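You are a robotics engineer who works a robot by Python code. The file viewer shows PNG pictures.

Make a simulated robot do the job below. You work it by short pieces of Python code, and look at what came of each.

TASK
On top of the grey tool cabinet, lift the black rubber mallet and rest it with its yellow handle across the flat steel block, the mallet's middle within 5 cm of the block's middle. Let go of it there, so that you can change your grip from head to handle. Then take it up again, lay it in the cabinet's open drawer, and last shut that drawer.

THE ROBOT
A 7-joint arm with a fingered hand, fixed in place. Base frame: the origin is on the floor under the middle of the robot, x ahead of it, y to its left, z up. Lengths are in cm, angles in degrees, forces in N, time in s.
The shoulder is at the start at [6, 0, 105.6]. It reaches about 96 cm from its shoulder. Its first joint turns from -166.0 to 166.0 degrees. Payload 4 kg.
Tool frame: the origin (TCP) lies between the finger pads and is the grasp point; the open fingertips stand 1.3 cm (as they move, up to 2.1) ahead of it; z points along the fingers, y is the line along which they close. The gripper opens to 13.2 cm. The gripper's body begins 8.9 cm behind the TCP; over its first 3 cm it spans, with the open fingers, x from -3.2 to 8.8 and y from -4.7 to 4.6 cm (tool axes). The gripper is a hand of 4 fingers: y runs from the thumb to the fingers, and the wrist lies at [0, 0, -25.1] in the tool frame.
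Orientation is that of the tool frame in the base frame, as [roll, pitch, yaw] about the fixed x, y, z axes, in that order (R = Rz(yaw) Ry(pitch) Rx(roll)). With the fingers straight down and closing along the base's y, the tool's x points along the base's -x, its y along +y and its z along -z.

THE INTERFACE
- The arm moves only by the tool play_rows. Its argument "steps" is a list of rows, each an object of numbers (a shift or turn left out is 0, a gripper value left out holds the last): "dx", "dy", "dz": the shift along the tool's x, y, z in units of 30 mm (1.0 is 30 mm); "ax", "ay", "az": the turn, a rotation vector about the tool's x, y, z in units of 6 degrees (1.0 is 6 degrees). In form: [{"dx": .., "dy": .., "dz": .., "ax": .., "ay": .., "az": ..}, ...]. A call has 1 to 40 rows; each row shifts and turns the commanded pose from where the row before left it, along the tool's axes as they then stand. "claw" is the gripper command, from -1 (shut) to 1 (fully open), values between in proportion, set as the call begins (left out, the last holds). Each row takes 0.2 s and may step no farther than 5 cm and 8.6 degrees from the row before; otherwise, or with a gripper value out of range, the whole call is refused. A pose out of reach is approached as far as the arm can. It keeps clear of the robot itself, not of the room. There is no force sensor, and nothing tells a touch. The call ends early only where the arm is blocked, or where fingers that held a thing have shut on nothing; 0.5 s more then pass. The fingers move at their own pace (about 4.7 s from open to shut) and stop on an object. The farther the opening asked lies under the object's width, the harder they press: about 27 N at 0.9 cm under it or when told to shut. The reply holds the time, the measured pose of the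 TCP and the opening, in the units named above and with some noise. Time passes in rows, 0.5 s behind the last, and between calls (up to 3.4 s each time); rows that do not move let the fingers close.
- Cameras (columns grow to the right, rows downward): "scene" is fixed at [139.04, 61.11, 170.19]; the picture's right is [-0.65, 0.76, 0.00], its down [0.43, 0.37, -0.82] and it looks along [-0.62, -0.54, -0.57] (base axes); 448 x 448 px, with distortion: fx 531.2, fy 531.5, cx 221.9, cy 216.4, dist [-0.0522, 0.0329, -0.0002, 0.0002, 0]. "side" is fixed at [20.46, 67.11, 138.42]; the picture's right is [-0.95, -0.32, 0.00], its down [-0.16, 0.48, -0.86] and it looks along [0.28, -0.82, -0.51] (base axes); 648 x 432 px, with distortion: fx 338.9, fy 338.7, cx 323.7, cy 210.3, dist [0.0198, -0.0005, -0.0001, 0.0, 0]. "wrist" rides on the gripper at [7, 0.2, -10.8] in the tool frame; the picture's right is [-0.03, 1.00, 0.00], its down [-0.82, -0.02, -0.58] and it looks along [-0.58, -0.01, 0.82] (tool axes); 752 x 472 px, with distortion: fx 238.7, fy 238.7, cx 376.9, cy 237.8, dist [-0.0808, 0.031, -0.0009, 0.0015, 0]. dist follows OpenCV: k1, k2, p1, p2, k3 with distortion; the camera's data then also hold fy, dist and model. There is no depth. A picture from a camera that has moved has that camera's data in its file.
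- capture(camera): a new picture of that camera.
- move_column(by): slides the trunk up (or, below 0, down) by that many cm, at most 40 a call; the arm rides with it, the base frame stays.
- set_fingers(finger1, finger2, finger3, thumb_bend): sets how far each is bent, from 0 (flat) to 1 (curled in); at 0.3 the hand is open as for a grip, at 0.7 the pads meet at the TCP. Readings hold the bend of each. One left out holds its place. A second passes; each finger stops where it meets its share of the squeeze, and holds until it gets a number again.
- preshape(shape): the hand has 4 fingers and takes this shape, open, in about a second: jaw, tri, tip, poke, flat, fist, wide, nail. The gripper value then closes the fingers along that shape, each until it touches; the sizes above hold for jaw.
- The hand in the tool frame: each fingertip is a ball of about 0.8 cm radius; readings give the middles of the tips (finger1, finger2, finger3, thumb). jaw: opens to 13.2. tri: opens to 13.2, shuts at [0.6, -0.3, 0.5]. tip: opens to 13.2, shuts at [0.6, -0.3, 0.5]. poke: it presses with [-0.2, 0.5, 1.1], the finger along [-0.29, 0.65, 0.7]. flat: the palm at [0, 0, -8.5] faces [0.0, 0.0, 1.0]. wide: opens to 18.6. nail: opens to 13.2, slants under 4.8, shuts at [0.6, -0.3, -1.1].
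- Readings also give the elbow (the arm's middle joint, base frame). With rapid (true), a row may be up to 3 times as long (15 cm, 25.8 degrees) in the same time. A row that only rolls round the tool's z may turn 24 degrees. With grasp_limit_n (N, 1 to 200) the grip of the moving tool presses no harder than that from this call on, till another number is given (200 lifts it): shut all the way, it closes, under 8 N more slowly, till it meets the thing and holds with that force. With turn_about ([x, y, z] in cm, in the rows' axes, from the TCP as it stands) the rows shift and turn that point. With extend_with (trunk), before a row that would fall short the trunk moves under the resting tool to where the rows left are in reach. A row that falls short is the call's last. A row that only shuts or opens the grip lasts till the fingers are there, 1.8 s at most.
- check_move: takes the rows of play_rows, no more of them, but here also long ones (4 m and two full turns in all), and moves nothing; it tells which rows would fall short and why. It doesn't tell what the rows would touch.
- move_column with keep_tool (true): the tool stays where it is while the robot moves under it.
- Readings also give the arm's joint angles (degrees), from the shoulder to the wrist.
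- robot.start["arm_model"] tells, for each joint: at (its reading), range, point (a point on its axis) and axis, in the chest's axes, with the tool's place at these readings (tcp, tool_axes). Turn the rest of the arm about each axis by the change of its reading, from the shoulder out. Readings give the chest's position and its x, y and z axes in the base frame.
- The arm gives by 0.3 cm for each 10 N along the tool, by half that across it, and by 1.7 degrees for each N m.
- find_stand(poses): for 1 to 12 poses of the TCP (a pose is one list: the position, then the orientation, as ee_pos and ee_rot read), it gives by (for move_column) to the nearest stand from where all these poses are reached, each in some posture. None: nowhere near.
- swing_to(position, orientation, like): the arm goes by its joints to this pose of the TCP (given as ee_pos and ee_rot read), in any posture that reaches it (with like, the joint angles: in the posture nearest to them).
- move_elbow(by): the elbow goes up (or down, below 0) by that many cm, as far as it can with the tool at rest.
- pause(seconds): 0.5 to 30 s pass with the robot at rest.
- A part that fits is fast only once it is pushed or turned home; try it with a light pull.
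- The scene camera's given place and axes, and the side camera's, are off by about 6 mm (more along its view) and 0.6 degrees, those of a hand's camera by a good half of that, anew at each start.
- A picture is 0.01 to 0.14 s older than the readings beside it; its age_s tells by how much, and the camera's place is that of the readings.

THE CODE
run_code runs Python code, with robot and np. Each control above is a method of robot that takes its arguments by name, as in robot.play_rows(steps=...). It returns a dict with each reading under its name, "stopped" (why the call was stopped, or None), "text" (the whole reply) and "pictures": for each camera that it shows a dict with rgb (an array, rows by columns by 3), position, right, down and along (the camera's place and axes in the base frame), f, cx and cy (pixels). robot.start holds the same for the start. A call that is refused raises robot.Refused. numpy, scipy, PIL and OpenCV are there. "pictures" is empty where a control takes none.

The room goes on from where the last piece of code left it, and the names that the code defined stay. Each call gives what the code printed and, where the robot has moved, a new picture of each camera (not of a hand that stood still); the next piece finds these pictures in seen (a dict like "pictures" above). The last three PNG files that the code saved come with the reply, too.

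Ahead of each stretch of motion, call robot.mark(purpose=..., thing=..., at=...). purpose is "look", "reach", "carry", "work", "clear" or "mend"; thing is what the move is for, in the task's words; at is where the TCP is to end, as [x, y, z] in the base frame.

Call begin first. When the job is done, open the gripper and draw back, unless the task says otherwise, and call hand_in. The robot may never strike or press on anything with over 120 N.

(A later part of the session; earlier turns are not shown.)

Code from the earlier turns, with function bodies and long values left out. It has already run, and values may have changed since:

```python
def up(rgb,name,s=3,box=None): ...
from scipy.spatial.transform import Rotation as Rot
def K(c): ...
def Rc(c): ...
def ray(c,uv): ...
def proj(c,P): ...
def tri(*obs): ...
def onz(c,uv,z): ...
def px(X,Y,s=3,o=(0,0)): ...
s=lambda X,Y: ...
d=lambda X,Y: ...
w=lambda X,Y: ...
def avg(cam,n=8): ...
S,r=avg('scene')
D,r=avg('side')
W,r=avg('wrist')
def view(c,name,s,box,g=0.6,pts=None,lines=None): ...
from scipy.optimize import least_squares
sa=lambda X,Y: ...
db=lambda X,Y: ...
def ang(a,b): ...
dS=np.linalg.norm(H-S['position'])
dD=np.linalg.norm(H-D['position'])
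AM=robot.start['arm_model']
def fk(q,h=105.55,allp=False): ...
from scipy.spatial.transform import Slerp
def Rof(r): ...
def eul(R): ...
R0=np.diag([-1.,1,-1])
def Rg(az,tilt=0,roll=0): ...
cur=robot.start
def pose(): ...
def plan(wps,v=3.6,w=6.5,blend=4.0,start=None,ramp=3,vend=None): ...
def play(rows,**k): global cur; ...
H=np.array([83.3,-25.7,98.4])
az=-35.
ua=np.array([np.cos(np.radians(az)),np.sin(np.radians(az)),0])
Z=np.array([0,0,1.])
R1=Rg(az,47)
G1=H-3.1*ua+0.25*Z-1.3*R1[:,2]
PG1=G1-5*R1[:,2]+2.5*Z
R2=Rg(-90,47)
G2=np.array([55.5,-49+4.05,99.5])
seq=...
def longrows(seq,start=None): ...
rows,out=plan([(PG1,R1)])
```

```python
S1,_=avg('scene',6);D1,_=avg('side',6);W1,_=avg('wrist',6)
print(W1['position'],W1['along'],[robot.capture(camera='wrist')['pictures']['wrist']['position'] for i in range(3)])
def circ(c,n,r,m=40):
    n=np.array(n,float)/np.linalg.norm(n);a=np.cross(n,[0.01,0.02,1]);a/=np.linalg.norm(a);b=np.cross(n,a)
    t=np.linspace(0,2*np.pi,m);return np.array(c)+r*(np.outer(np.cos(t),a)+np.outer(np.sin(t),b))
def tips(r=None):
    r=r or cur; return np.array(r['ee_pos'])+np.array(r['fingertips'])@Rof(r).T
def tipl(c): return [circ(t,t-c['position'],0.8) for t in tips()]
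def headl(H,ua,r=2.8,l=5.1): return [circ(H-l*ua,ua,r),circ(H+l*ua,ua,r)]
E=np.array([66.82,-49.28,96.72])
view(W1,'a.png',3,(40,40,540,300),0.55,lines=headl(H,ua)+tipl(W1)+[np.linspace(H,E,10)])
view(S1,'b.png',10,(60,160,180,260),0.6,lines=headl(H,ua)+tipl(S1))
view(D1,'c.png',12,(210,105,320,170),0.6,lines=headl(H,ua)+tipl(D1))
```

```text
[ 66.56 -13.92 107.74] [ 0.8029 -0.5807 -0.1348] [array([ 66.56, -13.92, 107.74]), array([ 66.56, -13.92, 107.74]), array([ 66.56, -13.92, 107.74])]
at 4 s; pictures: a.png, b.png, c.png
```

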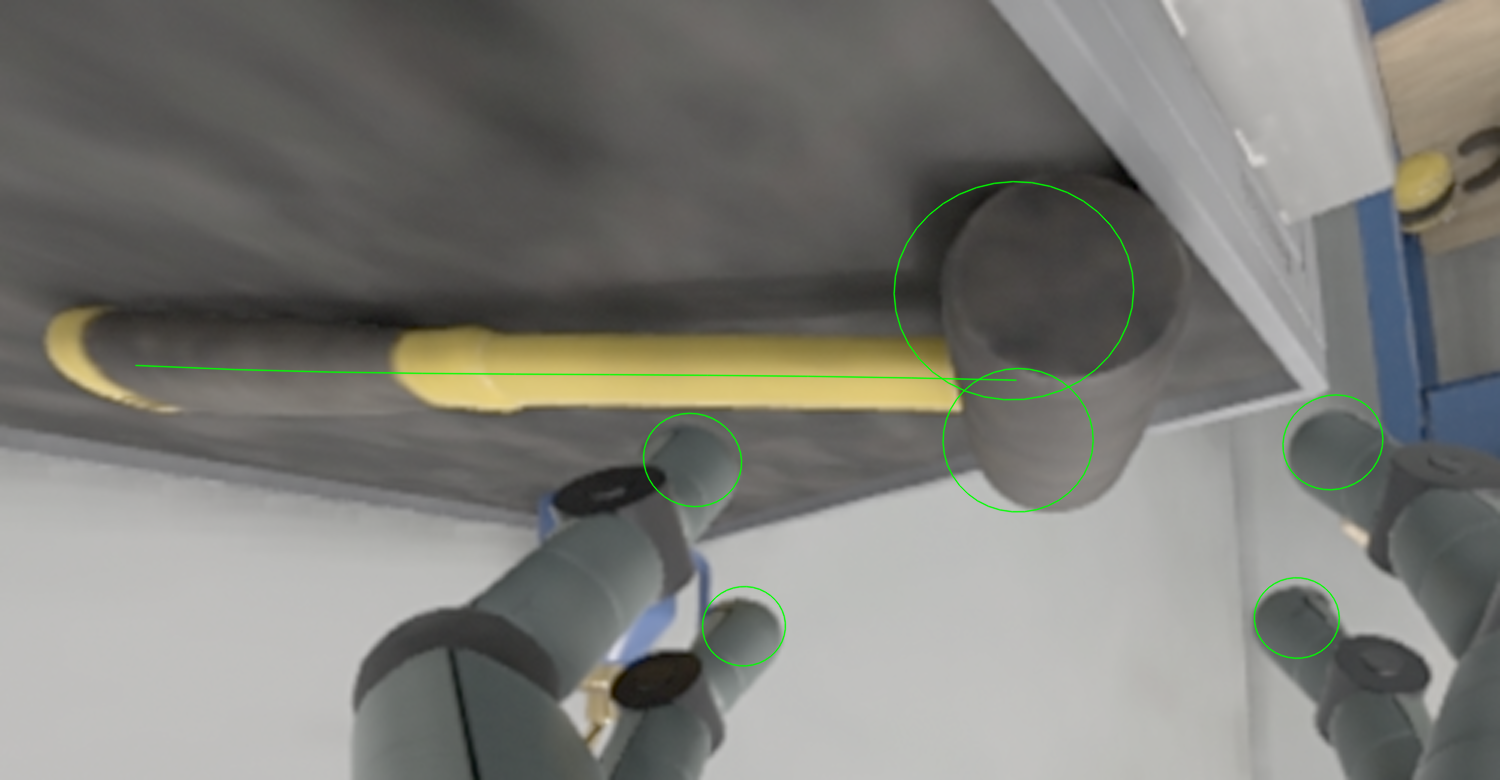

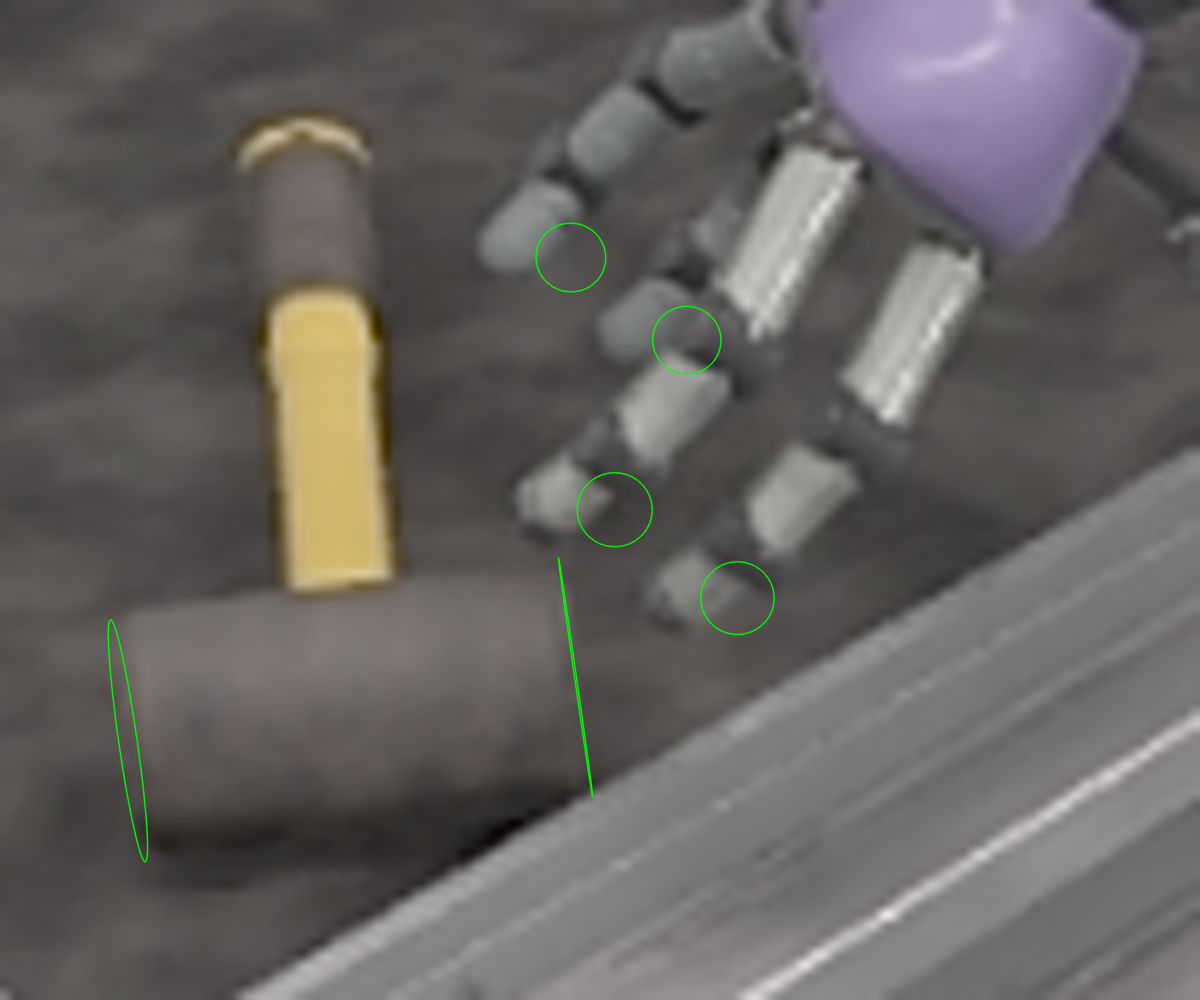

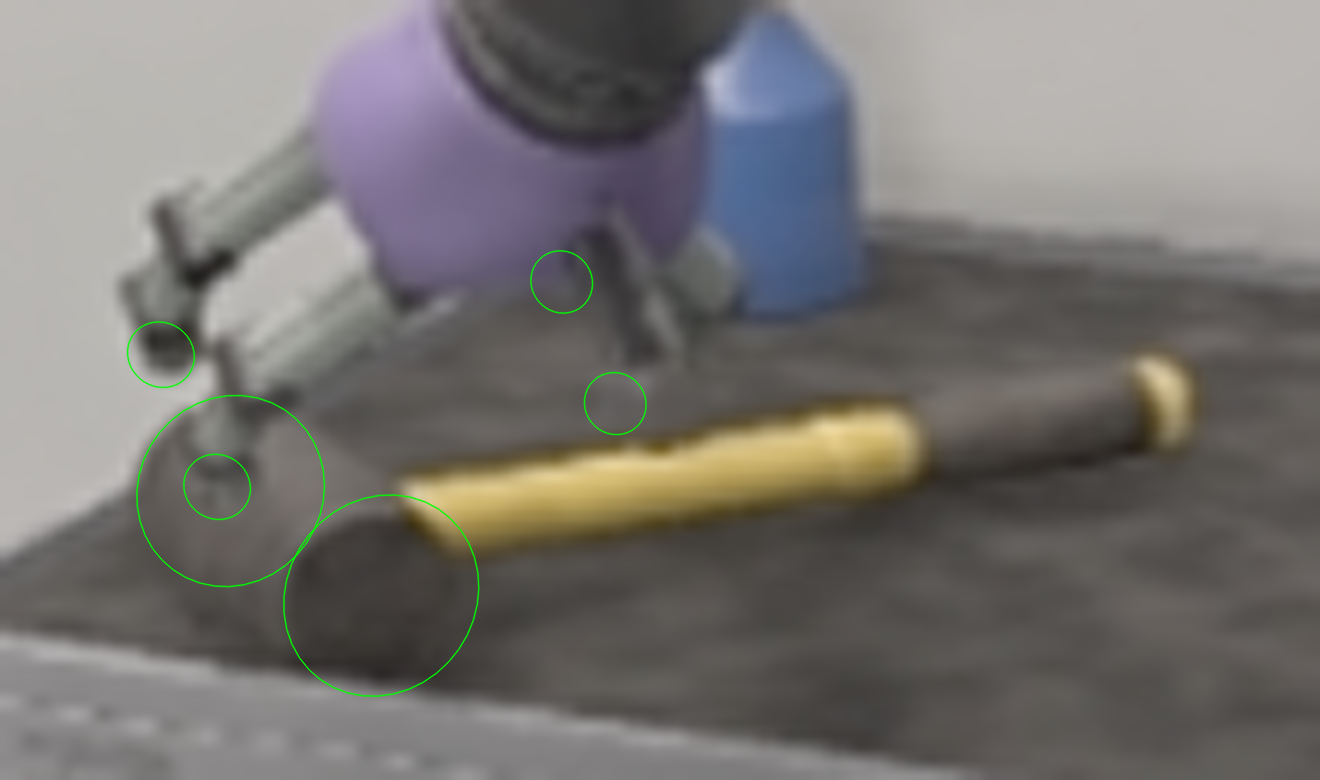

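```python
r1=cur
def tipl(c,r=None): return [circ(t,t-c['position'],0.8) for t in tips(r)]
view(S,'a.png',12,(290,95,390,170),0.6,lines=tipl(S,robot.start))
view(D,'b.png',14,(250,95,335,160),0.6,lines=tipl(D,robot.start))
view(W,'c.png',4,(200,150,560,290),0.6,lines=tipl(W,robot.start))
for c,b,sc in((S,(290,95),12),(D,(250,95),14),(W,(200,150),4)): print(((proj(c,tips(robot.start))-b+.5)*sc).round())
```

```text
[[1016.  605.]
 [ 920.  680.]
 [ 186.  429.]
 [ 294.  370.]]
[[484. 710.]
 [194. 680.]
 [684. 339.]
 [927. 368.]]
[[1262.  161.]
 [1196.  380.]
 [ 229.  405.]
 [ 149.  189.]]
at 4 s; pictures: a.png, b.png, c.png
```

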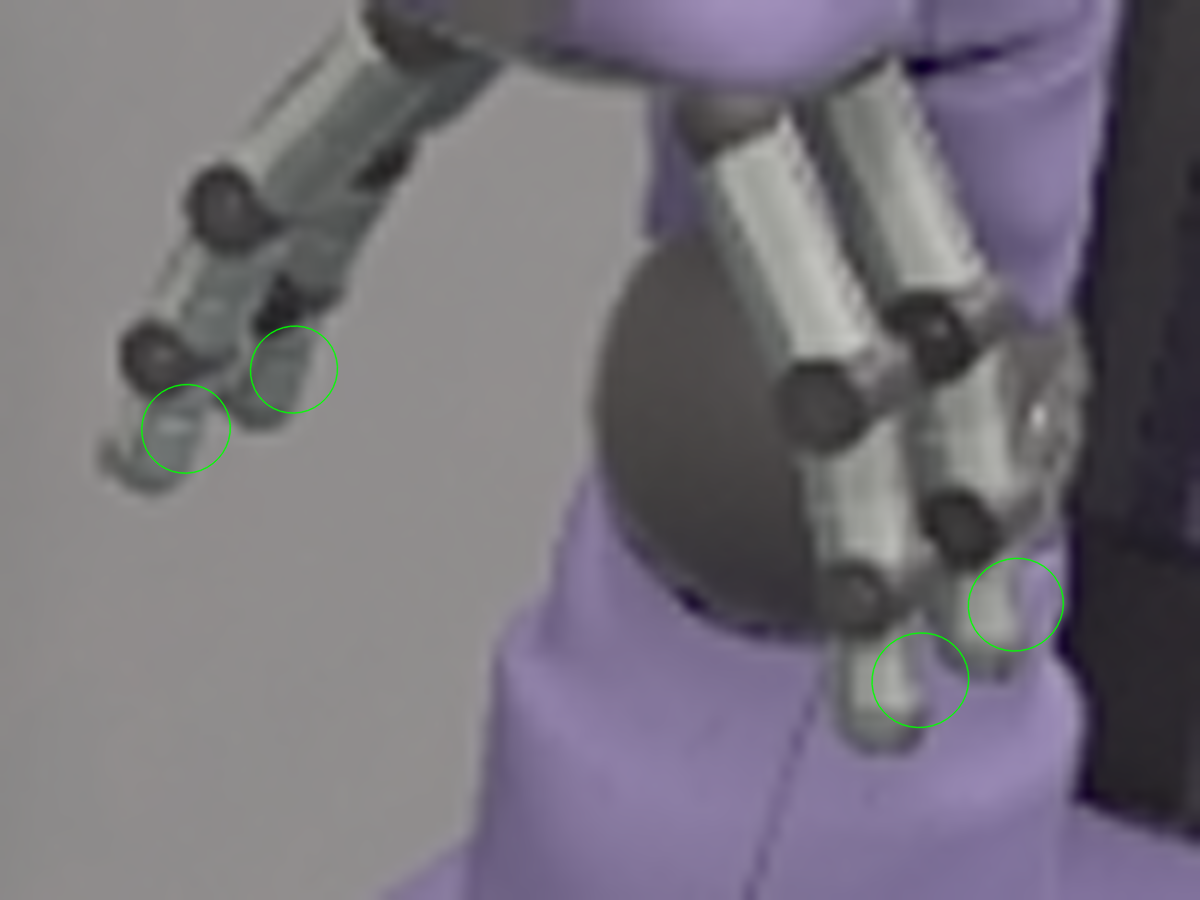

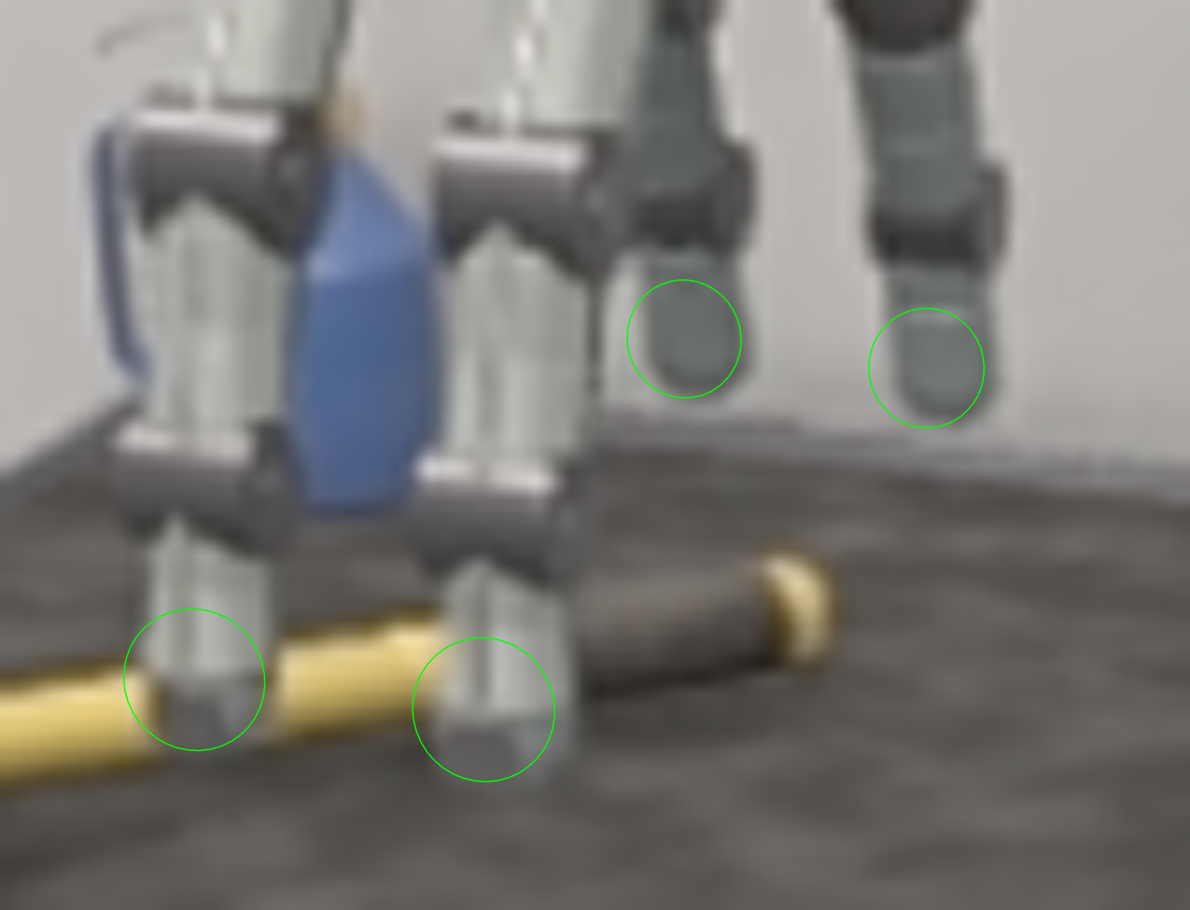

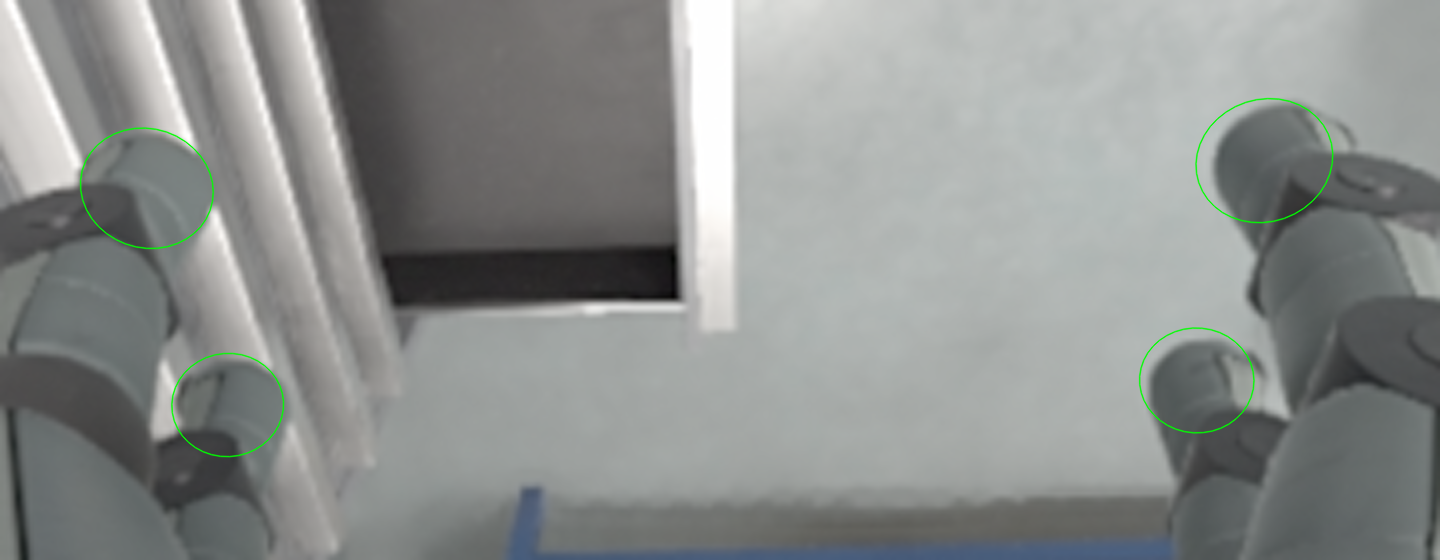

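```python
def adj(c,x):
    c=dict(c);R=Rc(c);c['position']=np.array(c['position'])+R@x[:3];R=R@Rot.from_rotvec(np.radians(x[3:6])).as_matrix()
    c['right'],c['down'],c['along']=R.T;return c
def movec(c,y,ctr):
    c=dict(c);Q=Rot.from_rotvec(np.radians(y[3:])).as_matrix();c['position']=Q@(c['position']-ctr)+ctr+y[:3]
    for k in('right','down','along'): c[k]=Q@c[k]
    return c
POS=[(robot.start,W),(r1,W1)]
TO=[]
def addt(cam,i,sc,o,L,sg=0.6):
    for j,q in enumerate(L):
        if q is not None: TO.append((cam,i,j,px(*q,sc,o),sg))
addt('S',0,12,(290,95),[(980,634),(881,710),(150,451),(263,391)])
addt('D',0,14,(250,95),[(507,710),(212,678),(699,342),(944,368)])
addt('W',0,4,(200,150),[(1277,163),(1202,388),(233,410),(154,191)],1.5)
addt('S',1,10,(60,160),[(680,591),(552,500),(513,240),(632,326)])
addt('D',1,12,(210,105),[(225,470),(167,340)],1.0)
addt('W',1,3,(40,40),[(1335,453),(1296,625),(742,637),(693,470)],1.5)
o3=lambda X,Y,sg=.8:('S',0,px(X,Y),sg); d3=lambda X,Y,sg=.8:('D',0,px(X,Y,3,(150,80)),sg); w3=lambda X,Y,sg=1.:('W',0,px(X,Y),sg); w1=lambda X,Y,sg=1.5:('W',1,px(X,Y,3,(40,40)),sg)
PO={'top front +x':(o3(216,812),d3(147,234),w1(1322,392,2)),'top front -x':(o3(787,477),d3(769,321)),'top back -x':(o3(467,349),d3(810,171)),
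'blk +x+y':(o3(459,488),d3(583,208),w3(88,548)),'blk -x+y':(o3(540,447),d3(678,219)),'blk -x-y':(o3(444,405),d3(700,180)),'blk +x-y':(o3(363,441),d3(611,171)),
'blk foot':(o3(459,499),d3(583,219),w3(128,540)),
'near face':(('S',0,px(752,830,12,(55,160)),1.),('D',0,px(375,358,12,(210,125)),1.),w1(1066,272)),
'drawer front top -x':(o3(988,941),d3(644,872),w3(1105,95)),'handle -x':(o3(1004,977),d3(606,912),w3(1144,128)),
'handle +x':(d3(53,735),w3(1152,696)),'handle4 -x':(d3(683,602),w3(751,132)),'handle1 -x':(d3(706,370),w3(425,42)),'handle1 +x':(o3(301,842),d3(171,287))}
def BA():
    names=list(PO); base={'S':S,'D':D}
    X0=[tri(*[((POS[i][1] if c=='W' else base[c]),uv) for c,i,uv,sg in PO[n]])[0] for n in names]; m=len(POS)
    def cams(x):
        Y=x[18:18+6*m].reshape(m,6)
        return adj(S,x[:6]),adj(D,x[6:12]),[movec(adj(POS[i][1],x[12:18]),Y[i],np.array(POS[i][0]['ee_pos'])) for i in range(m)],Y
    def f(x):
        s_,d_,ws,Y=cams(x);g=lambda c,i:{'S':s_,'D':d_}.get(c) or ws[i]
        r=[x[:18]/np.array([.4,.4,.7,.4,.4,.4]*2+[.2,.2,.35,.25,.25,.25]),(Y/[.08,.08,.08,.15,.15,.15]).ravel()]
        for c,i,j,uv,sg in TO:
            e=np.array(POS[i][0]['ee_pos']);t=Rot.from_rotvec(np.radians(Y[i,3:])).apply(tips(POS[i][0])[j]-e)+e+Y[i,:3]
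            r.append((proj(g(c,i),t)[0]-uv)/sg)
        for n,X in zip(names,x[18+6*m:].reshape(-1,3)):
            for c,i,uv,sg in PO[n]: r.append((proj(g(c,i),X)[0]-uv)/sg)
        return np.concatenate(r)
    res=least_squares(f,np.r_[np.zeros(18+6*m),np.ravel(X0)],loss='soft_l1');x=res.x
    print(x[:18].reshape(3,6).round(2),'rms',np.sqrt(np.mean(res.fun**2)).round(2),'max',np.abs(res.fun).max().round(1))
    Xs=dict(zip(names,x[18+6*m:].reshape(-1,3).round(2)))
    for n in names: print(n,Xs[n])
    return cams(x)+(x[:18],Xs)
Sc,Dc,Ws,Y,xc,Xs=BA(); print(Y.round(2))
print('face dia',ang((W1,px(955,275,3,(40,40))),(W1,px(1178,270,3,(40,40))))*np.linalg.norm(Xs['near face']-Ws[1]['position']),'head dia',ang((W1,px(941,285,3,(40,40))),(W1,px(1190,280,3,(40,40))))*(.4+np.linalg.norm(Xs['near face']-Ws[1]['position'])))
print('far',tri((Sc,px(212,872,12,(55,160))),(Dc,px(226,246,12,(210,125))),(Ws[1],px(1054,438,3,(40,40)))))
print('end',tri((Sc,px(425,195,12,(55,160))),(Dc,px(1165,165,12,(210,125))),(Ws[1],px(115,358,3,(40,40)))))
```

```text
[[ 0.14  0.14  0.84  0.16  0.45 -0.79]
 [-0.14 -0.08 -0.17 -0.17 -0.08  0.04]
 [-0.07 -0.14  0.06  0.04  0.05  0.05]] rms 0.51 max 2.0
top front +x [ 93.4  -18.91  96.61]
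top front -x [ 26.16 -19.36  96.5 ]
top back -x [ 26.53 -64.15  96.6 ]
blk +x+y [ 49.92 -40.37  97.28]
blk -x+y [ 38.86 -40.44  97.21]
blk -x-y [ 38.91 -54.38  97.24]
blk +x-y [ 50.07 -54.01  97.36]
blk foot [ 49.96 -40.38  95.93]
near face [ 78.79 -21.19  98.72]
drawer front top -x [28.66 11.01 56.08]
handle -x [30.87 14.45 54.65]
handle +x [89.06 14.56 55.31]
handle4 -x [ 30.81 -15.11  64.64]
handle1 -x [ 30.87 -15.45  92.63]
handle1 +x [ 88.84 -15.7   92.46]
[[-0.02  0.02 -0.05  0.08 -0.03 -0.03]
 [ 0.02 -0.02  0.06  0.01  0.04  0.02]]
face dia 4.767392226046331 head dia 5.468770894555997
far (array([ 86.88, -26.83,  98.98]), [0.07, 0.08, 0.13])
end (array([ 66.48, -47.46,  97.03]), [0.07, 0.04, 0.09])
at 4 s; pictures: none, as the robot has not moved
```

```python
H=np.array([82.84,-24.01,98.74])
G1=H-2.95*ua+0.24*Z-0.5*R1[:,2]; print(G1)
robot.mark(purpose='reach',thing='black rubber mallet',at=[float(x) for x in G1])
rows,out=plan([(G1,R1)],v=2.0,start=(np.array([76.83,-21.17,105.42]),R1))
play(rows)
def cal(c,k): return adj(c,xc[{'scene':0,'side':6,'wrist':12}[k]:][:6])
def snap(n=4): return [cal(avg(k,n)[0],k) for k in('scene','side','wrist')]
s_,d_,w_=snap(); print(tips().round(2))
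view(w_,'a.png',3,(180,80,580,400),0.55,lines=headl(H,ua,2.75,5.0))
view(s_,'b.png',12,(60,180,160,260),0.6)
```

```text
[ 80.12395653 -22.10820589  99.32099918]
time: 5.8
ee_pos: [80.13, -22.08, 99.39]
ee_rot: [179.7, 47.1, 144.7]
finger_gap: 9.28
shape: jaw
bend: [0.41, 0.41, 0.41, 0.42]
fingertips: [[1.82, 5.41, 0.56], [-1.84, 5.48, 0.43], [-1.81, -5.56, 0.49], [1.8, -5.61, 0.52]]
joint angles: [3.0, 46.6, -14.5, 72.0, -23.7, 20.7, -44.7]
elbow: [34.95, -2.5, 128.8]
joints allow a turn about the tool's z of: [280.0, -150.0]
trunk travel left (down, up): [-50.1, 8.9]
chest position: [0.01, 0.01, 105.54]
chest axes: [[1.0, 0.0, -0.0002], [0.0, 1.0, 0.0], [0.0002, 0.0, 1.0]]
stopped None
[[ 82.56 -17.17  97.69]
 [ 84.56 -18.5  100.46]
 [ 78.23 -27.55 100.36]
 [ 76.22 -26.18  97.7 ]]
at 6 s; pictures: scene, wrist, side, a.png, b.png
```

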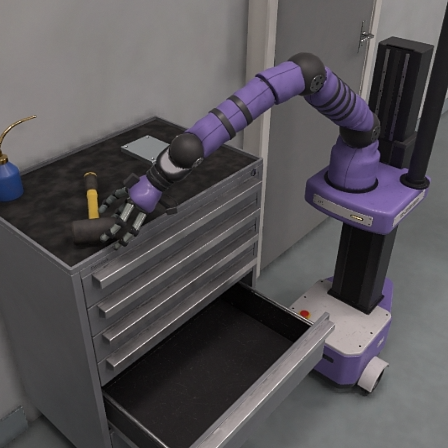

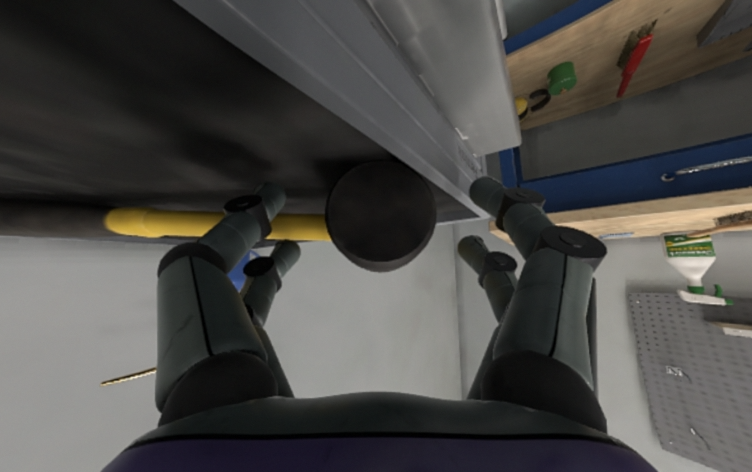

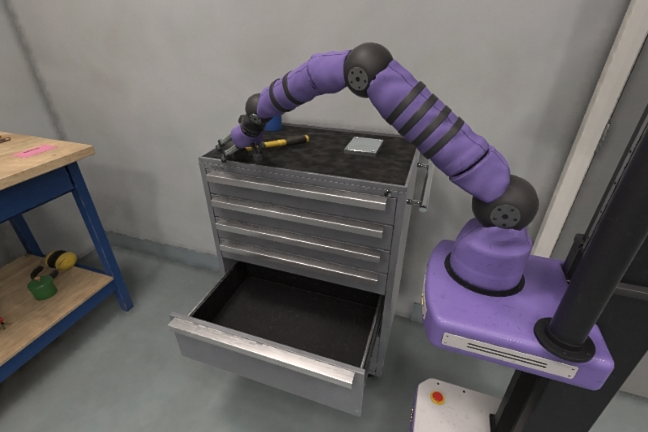

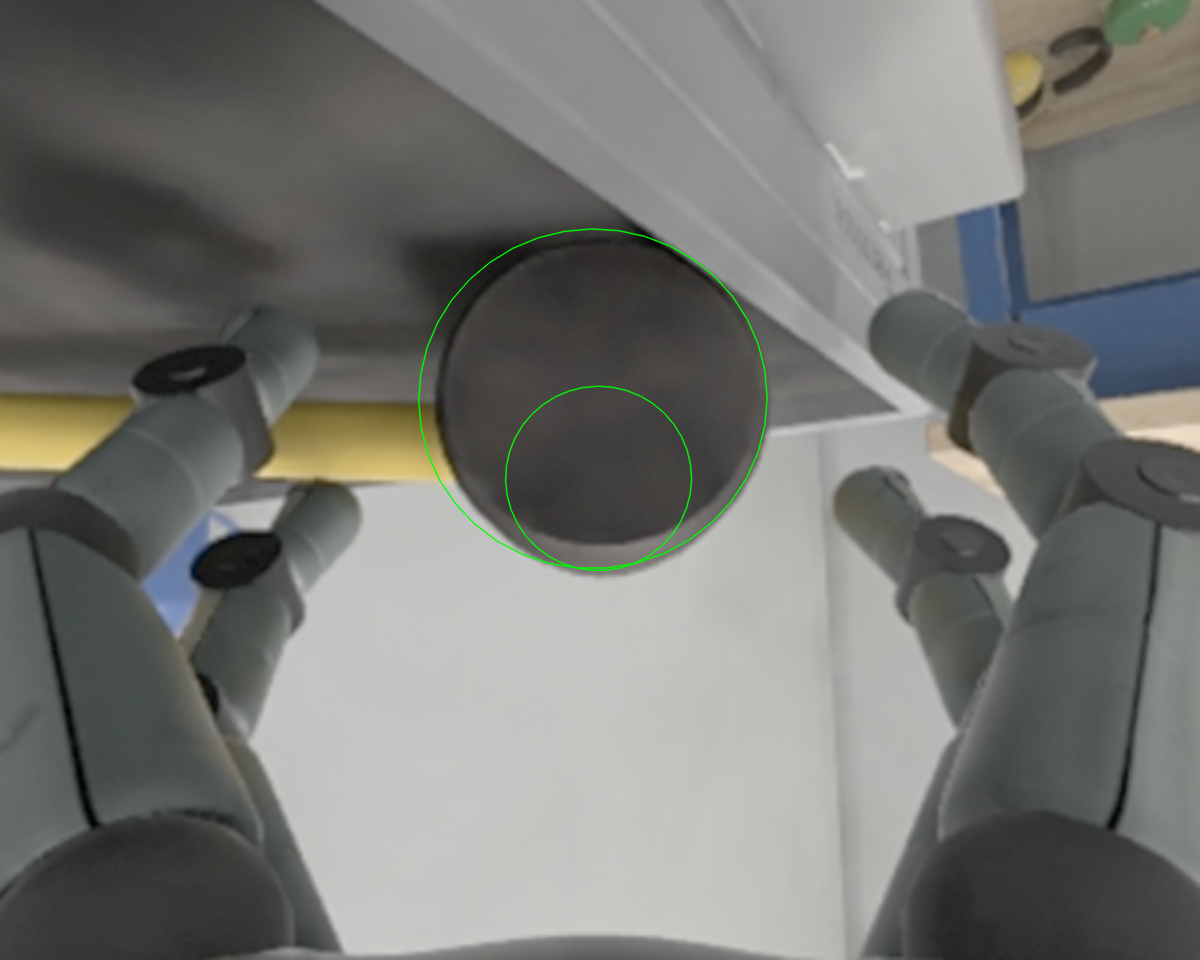

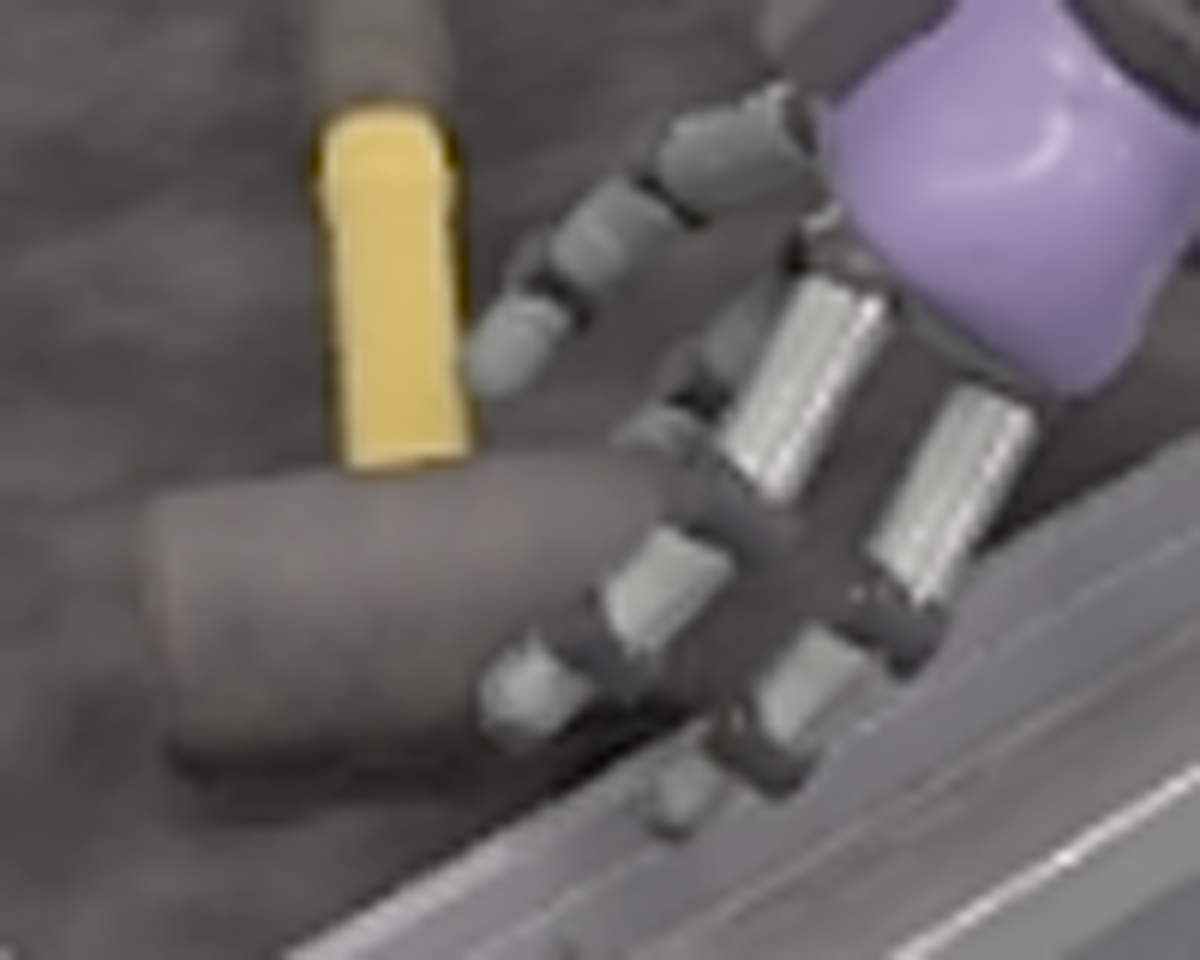

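```python
def row(dp=(0,0,0),R=None):
    R=Rof(cur) if R is None else R; d_=R.T@np.array(dp,float)/3
    return dict(dx=float(d_[0]),dy=float(d_[1]),dz=float(d_[2]))
play([row(0.15*ua-0.05*Z)]+[row()]*9,claw=-1)
print(tips().round(2))
s_,d_,w_=snap()
view(w_,'a.png',3,(180,80,580,400),0.55)
view(s_,'b.png',12,(60,180,160,260),0.6)
```

```text
time: 8.2
ee_pos: [80.27, -22.22, 99.31]
ee_rot: [179.6, 47.0, 144.6]
finger_gap: 4.63
shape: jaw
bend: [0.52, 0.56, 0.57, 0.57]
fingertips: [[1.75, 3.84, 0.48], [-1.82, 3.01, 0.48], [-1.74, -2.91, 0.5], [1.74, -3.03, 0.57]]
joint angles: [3.2, 46.8, -14.3, 71.6, -23.6, 20.8, -44.9]
elbow: [35.18, -2.58, 128.06]
joints allow a turn about the tool's z of: [280.0, -150.0]
trunk travel left (down, up): [-50.1, 8.9]
chest position: [0.0, 0.01, 105.55]
chest axes: [[1.0, 0.0, -0.0001], [0.0, 1.0, 0.0], [0.0001, 0.0, 1.0]]
stopped None
[[ 81.79 -18.59  97.72]
 [ 83.3  -20.68 100.33]
 [ 79.86 -25.5  100.23]
 [ 77.9  -24.25  97.63]]
at 8 s; pictures: scene, wrist, side, a.png, b.png
```

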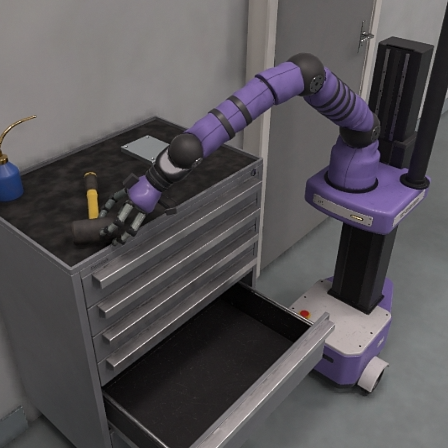

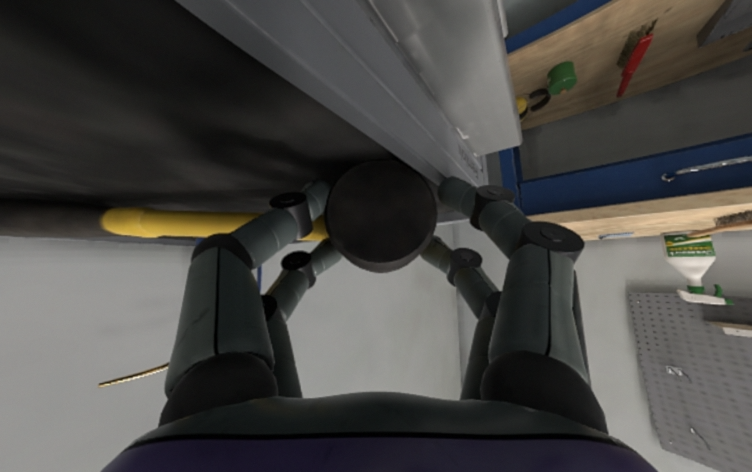

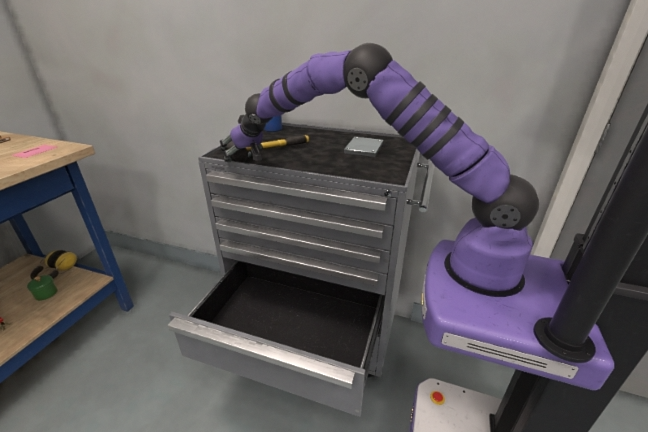

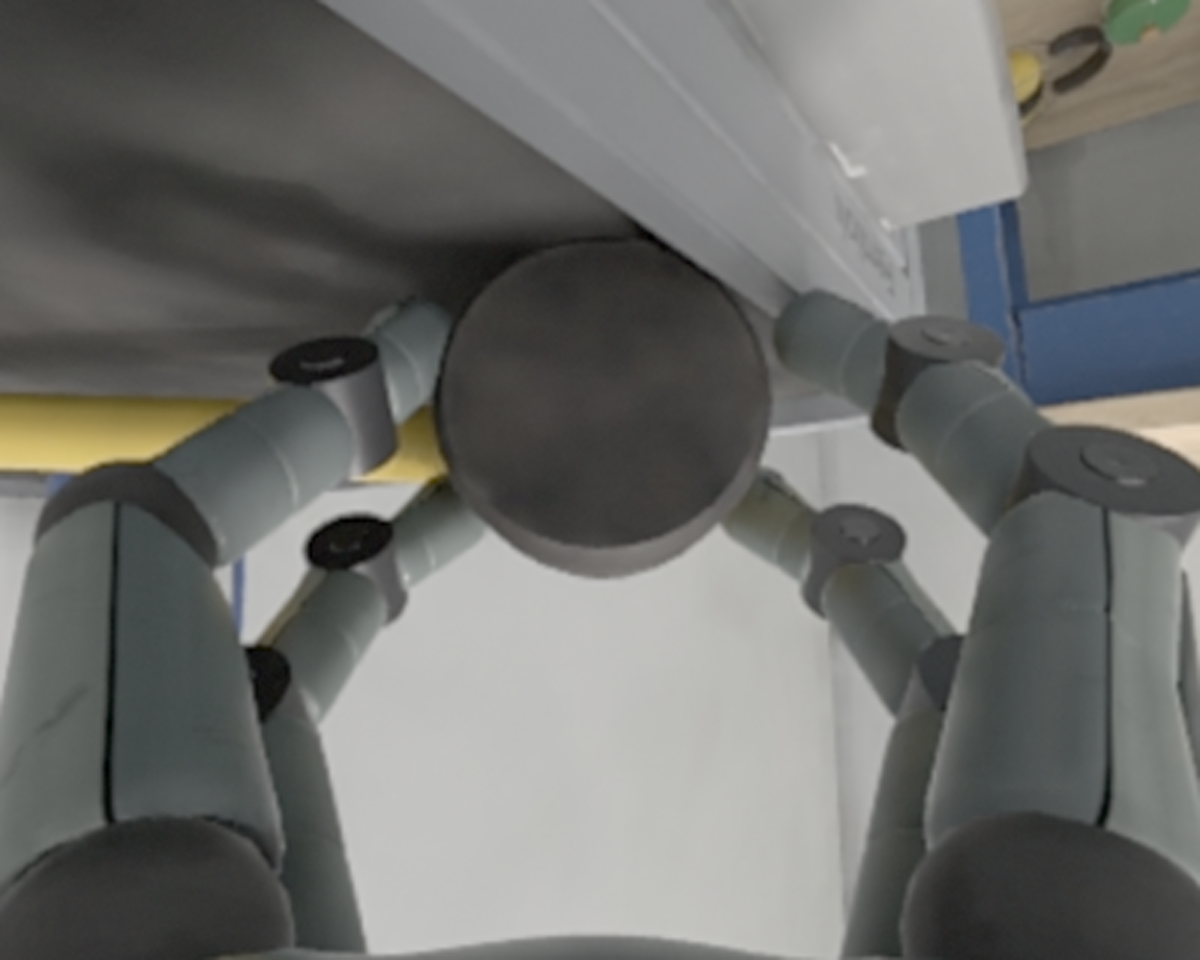

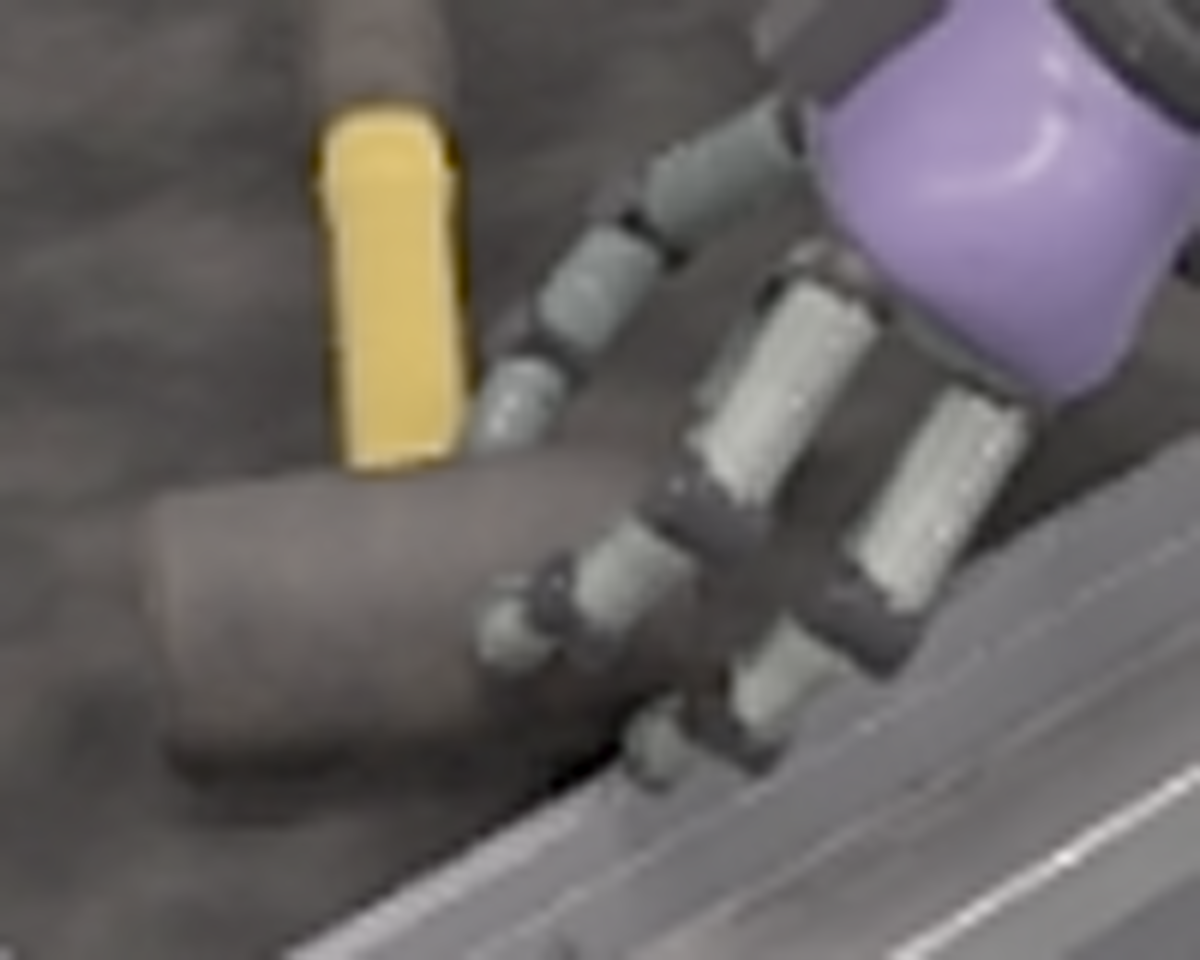

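```python
rg=cur
robot.mark(purpose='carry',thing='black rubber mallet',at=[55.5,-44.3,99.4])
play([row(0.15*Z),row(0.2*Z),row(0.2*Z),row(0.15*Z)])
print(tips().round(2))
s_,d_,w_=snap()
view(w_,'a.png',2,(0,80,580,400),0.55)
```

```text
time: 9.4
ee_pos: [80.3, -22.11, 99.86]
ee_rot: [179.4, 46.7, 144.5]
finger_gap: 4.46
shape: jaw
bend: [0.55, 0.57, 0.59, 0.57]
fingertips: [[1.77, 3.35, 0.37], [-1.85, 2.94, 0.51], [-1.78, -2.75, 0.42], [1.89, -2.77, 0.35]]
joint angles: [3.9, 46.5, -13.3, 70.7, -23.2, 22.0, -45.8]
elbow: [35.18, -3.1, 128.36]
joints allow a turn about the tool's z of: [280.0, -150.0]
trunk travel left (down, up): [-50.1, 8.9]
chest position: [0.05, -0.0, 105.54]
chest axes: [[1.0, 0.0, -0.0006], [0.0, 1.0, 0.0001], [0.0006, -0.0001, 1.0]]
stopped None
[[ 81.46 -18.82  98.34]
 [ 83.33 -20.65 100.88]
 [ 79.97 -25.24 100.85]
 [ 77.86 -23.77  98.22]]
at 9 s; pictures: scene, wrist, side, a.png
```

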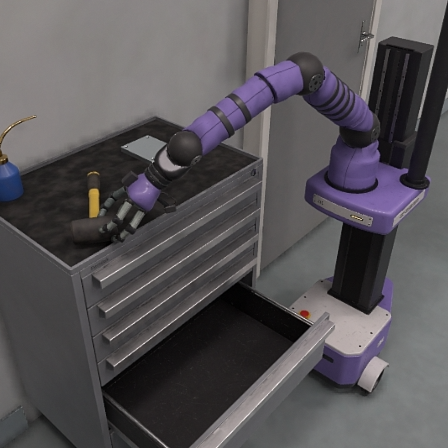

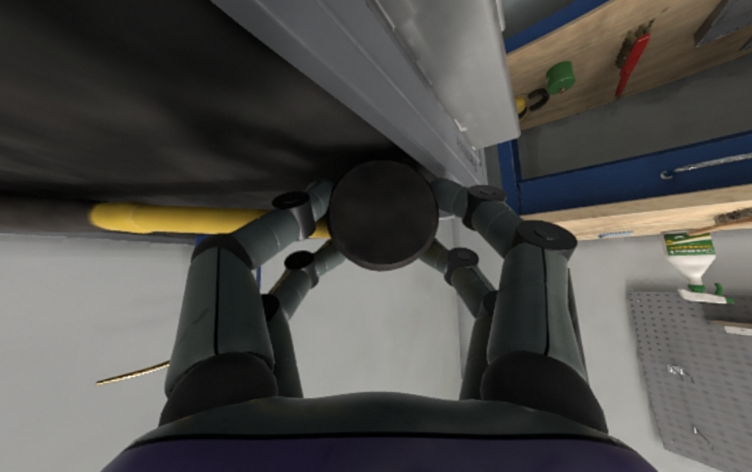

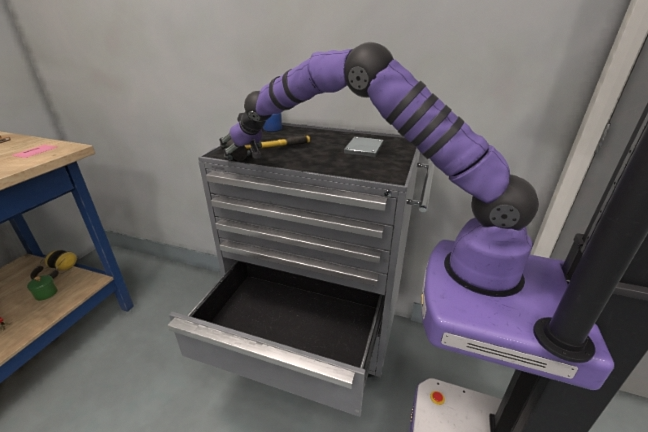

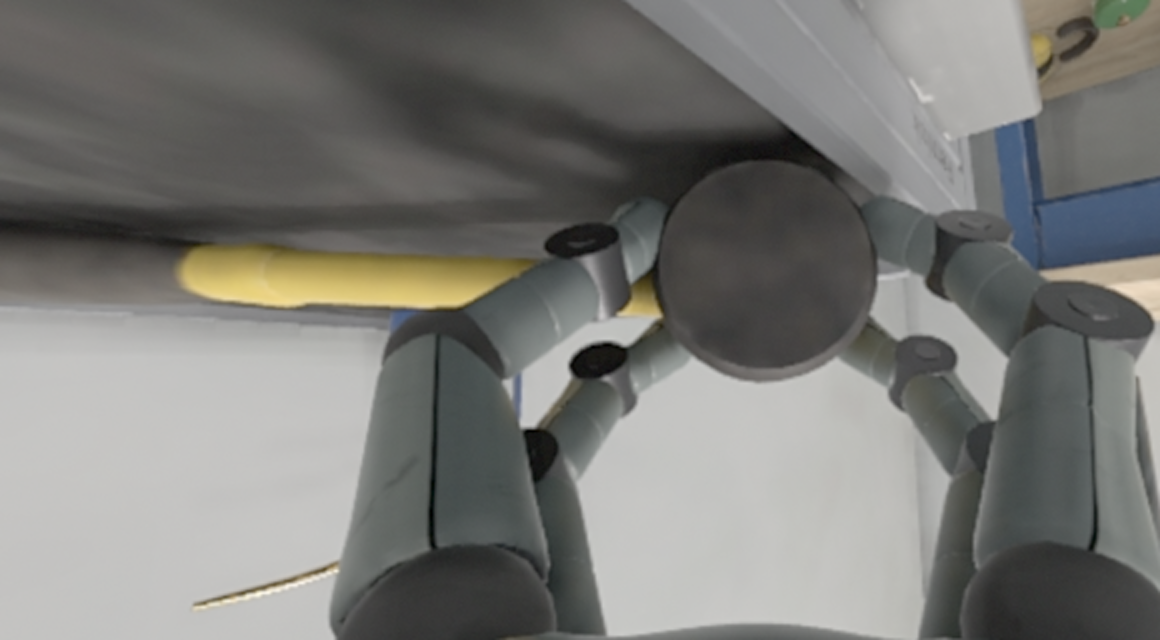

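```python
p0,_=pose()
Rm=Rg(-41,47)
rows,out=plan([(p0+[0,0,3.5],R1),(p0+[-3,-2,6.5],Rm)],v=1.6,w=3,blend=2,start=(p0,R1))
print(len(rows)); play(rows)
s_,d_,w_=snap()
view(w_,'a.png',2,(0,80,580,400),0.55)
view(s_,'b.png',8,(50,130,190,260),0.6)
view(d_,'c.png',10,(210,95,340,170),0.6)
```

```text
9
time: 12.3
ee_pos: [77.24, -24.16, 106.7]
ee_rot: [179.9, 46.9, 138.7]
finger_gap: 4.46
shape: jaw
bend: [0.55, 0.57, 0.59, 0.57]
fingertips: [[1.77, 3.35, 0.37], [-1.85, 2.94, 0.51], [-1.78, -2.75, 0.42], [1.89, -2.77, 0.35]]
joint angles: [3.1, 40.0, -15.6, 71.2, -23.3, 29.7, -44.0]
elbow: [32.53, -2.36, 131.73]
joints allow a turn about the tool's z of: [270.0, -150.0]
trunk travel left (down, up): [-50.1, 8.9]
chest position: [0.04, -0.0, 105.54]
chest axes: [[1.0, 0.0, -0.0006], [0.0, 1.0, 0.0001], [0.0006, -0.0001, 1.0]]
stopped None
at 12 s; pictures: scene, wrist, side, a.png, b.png, c.png
```

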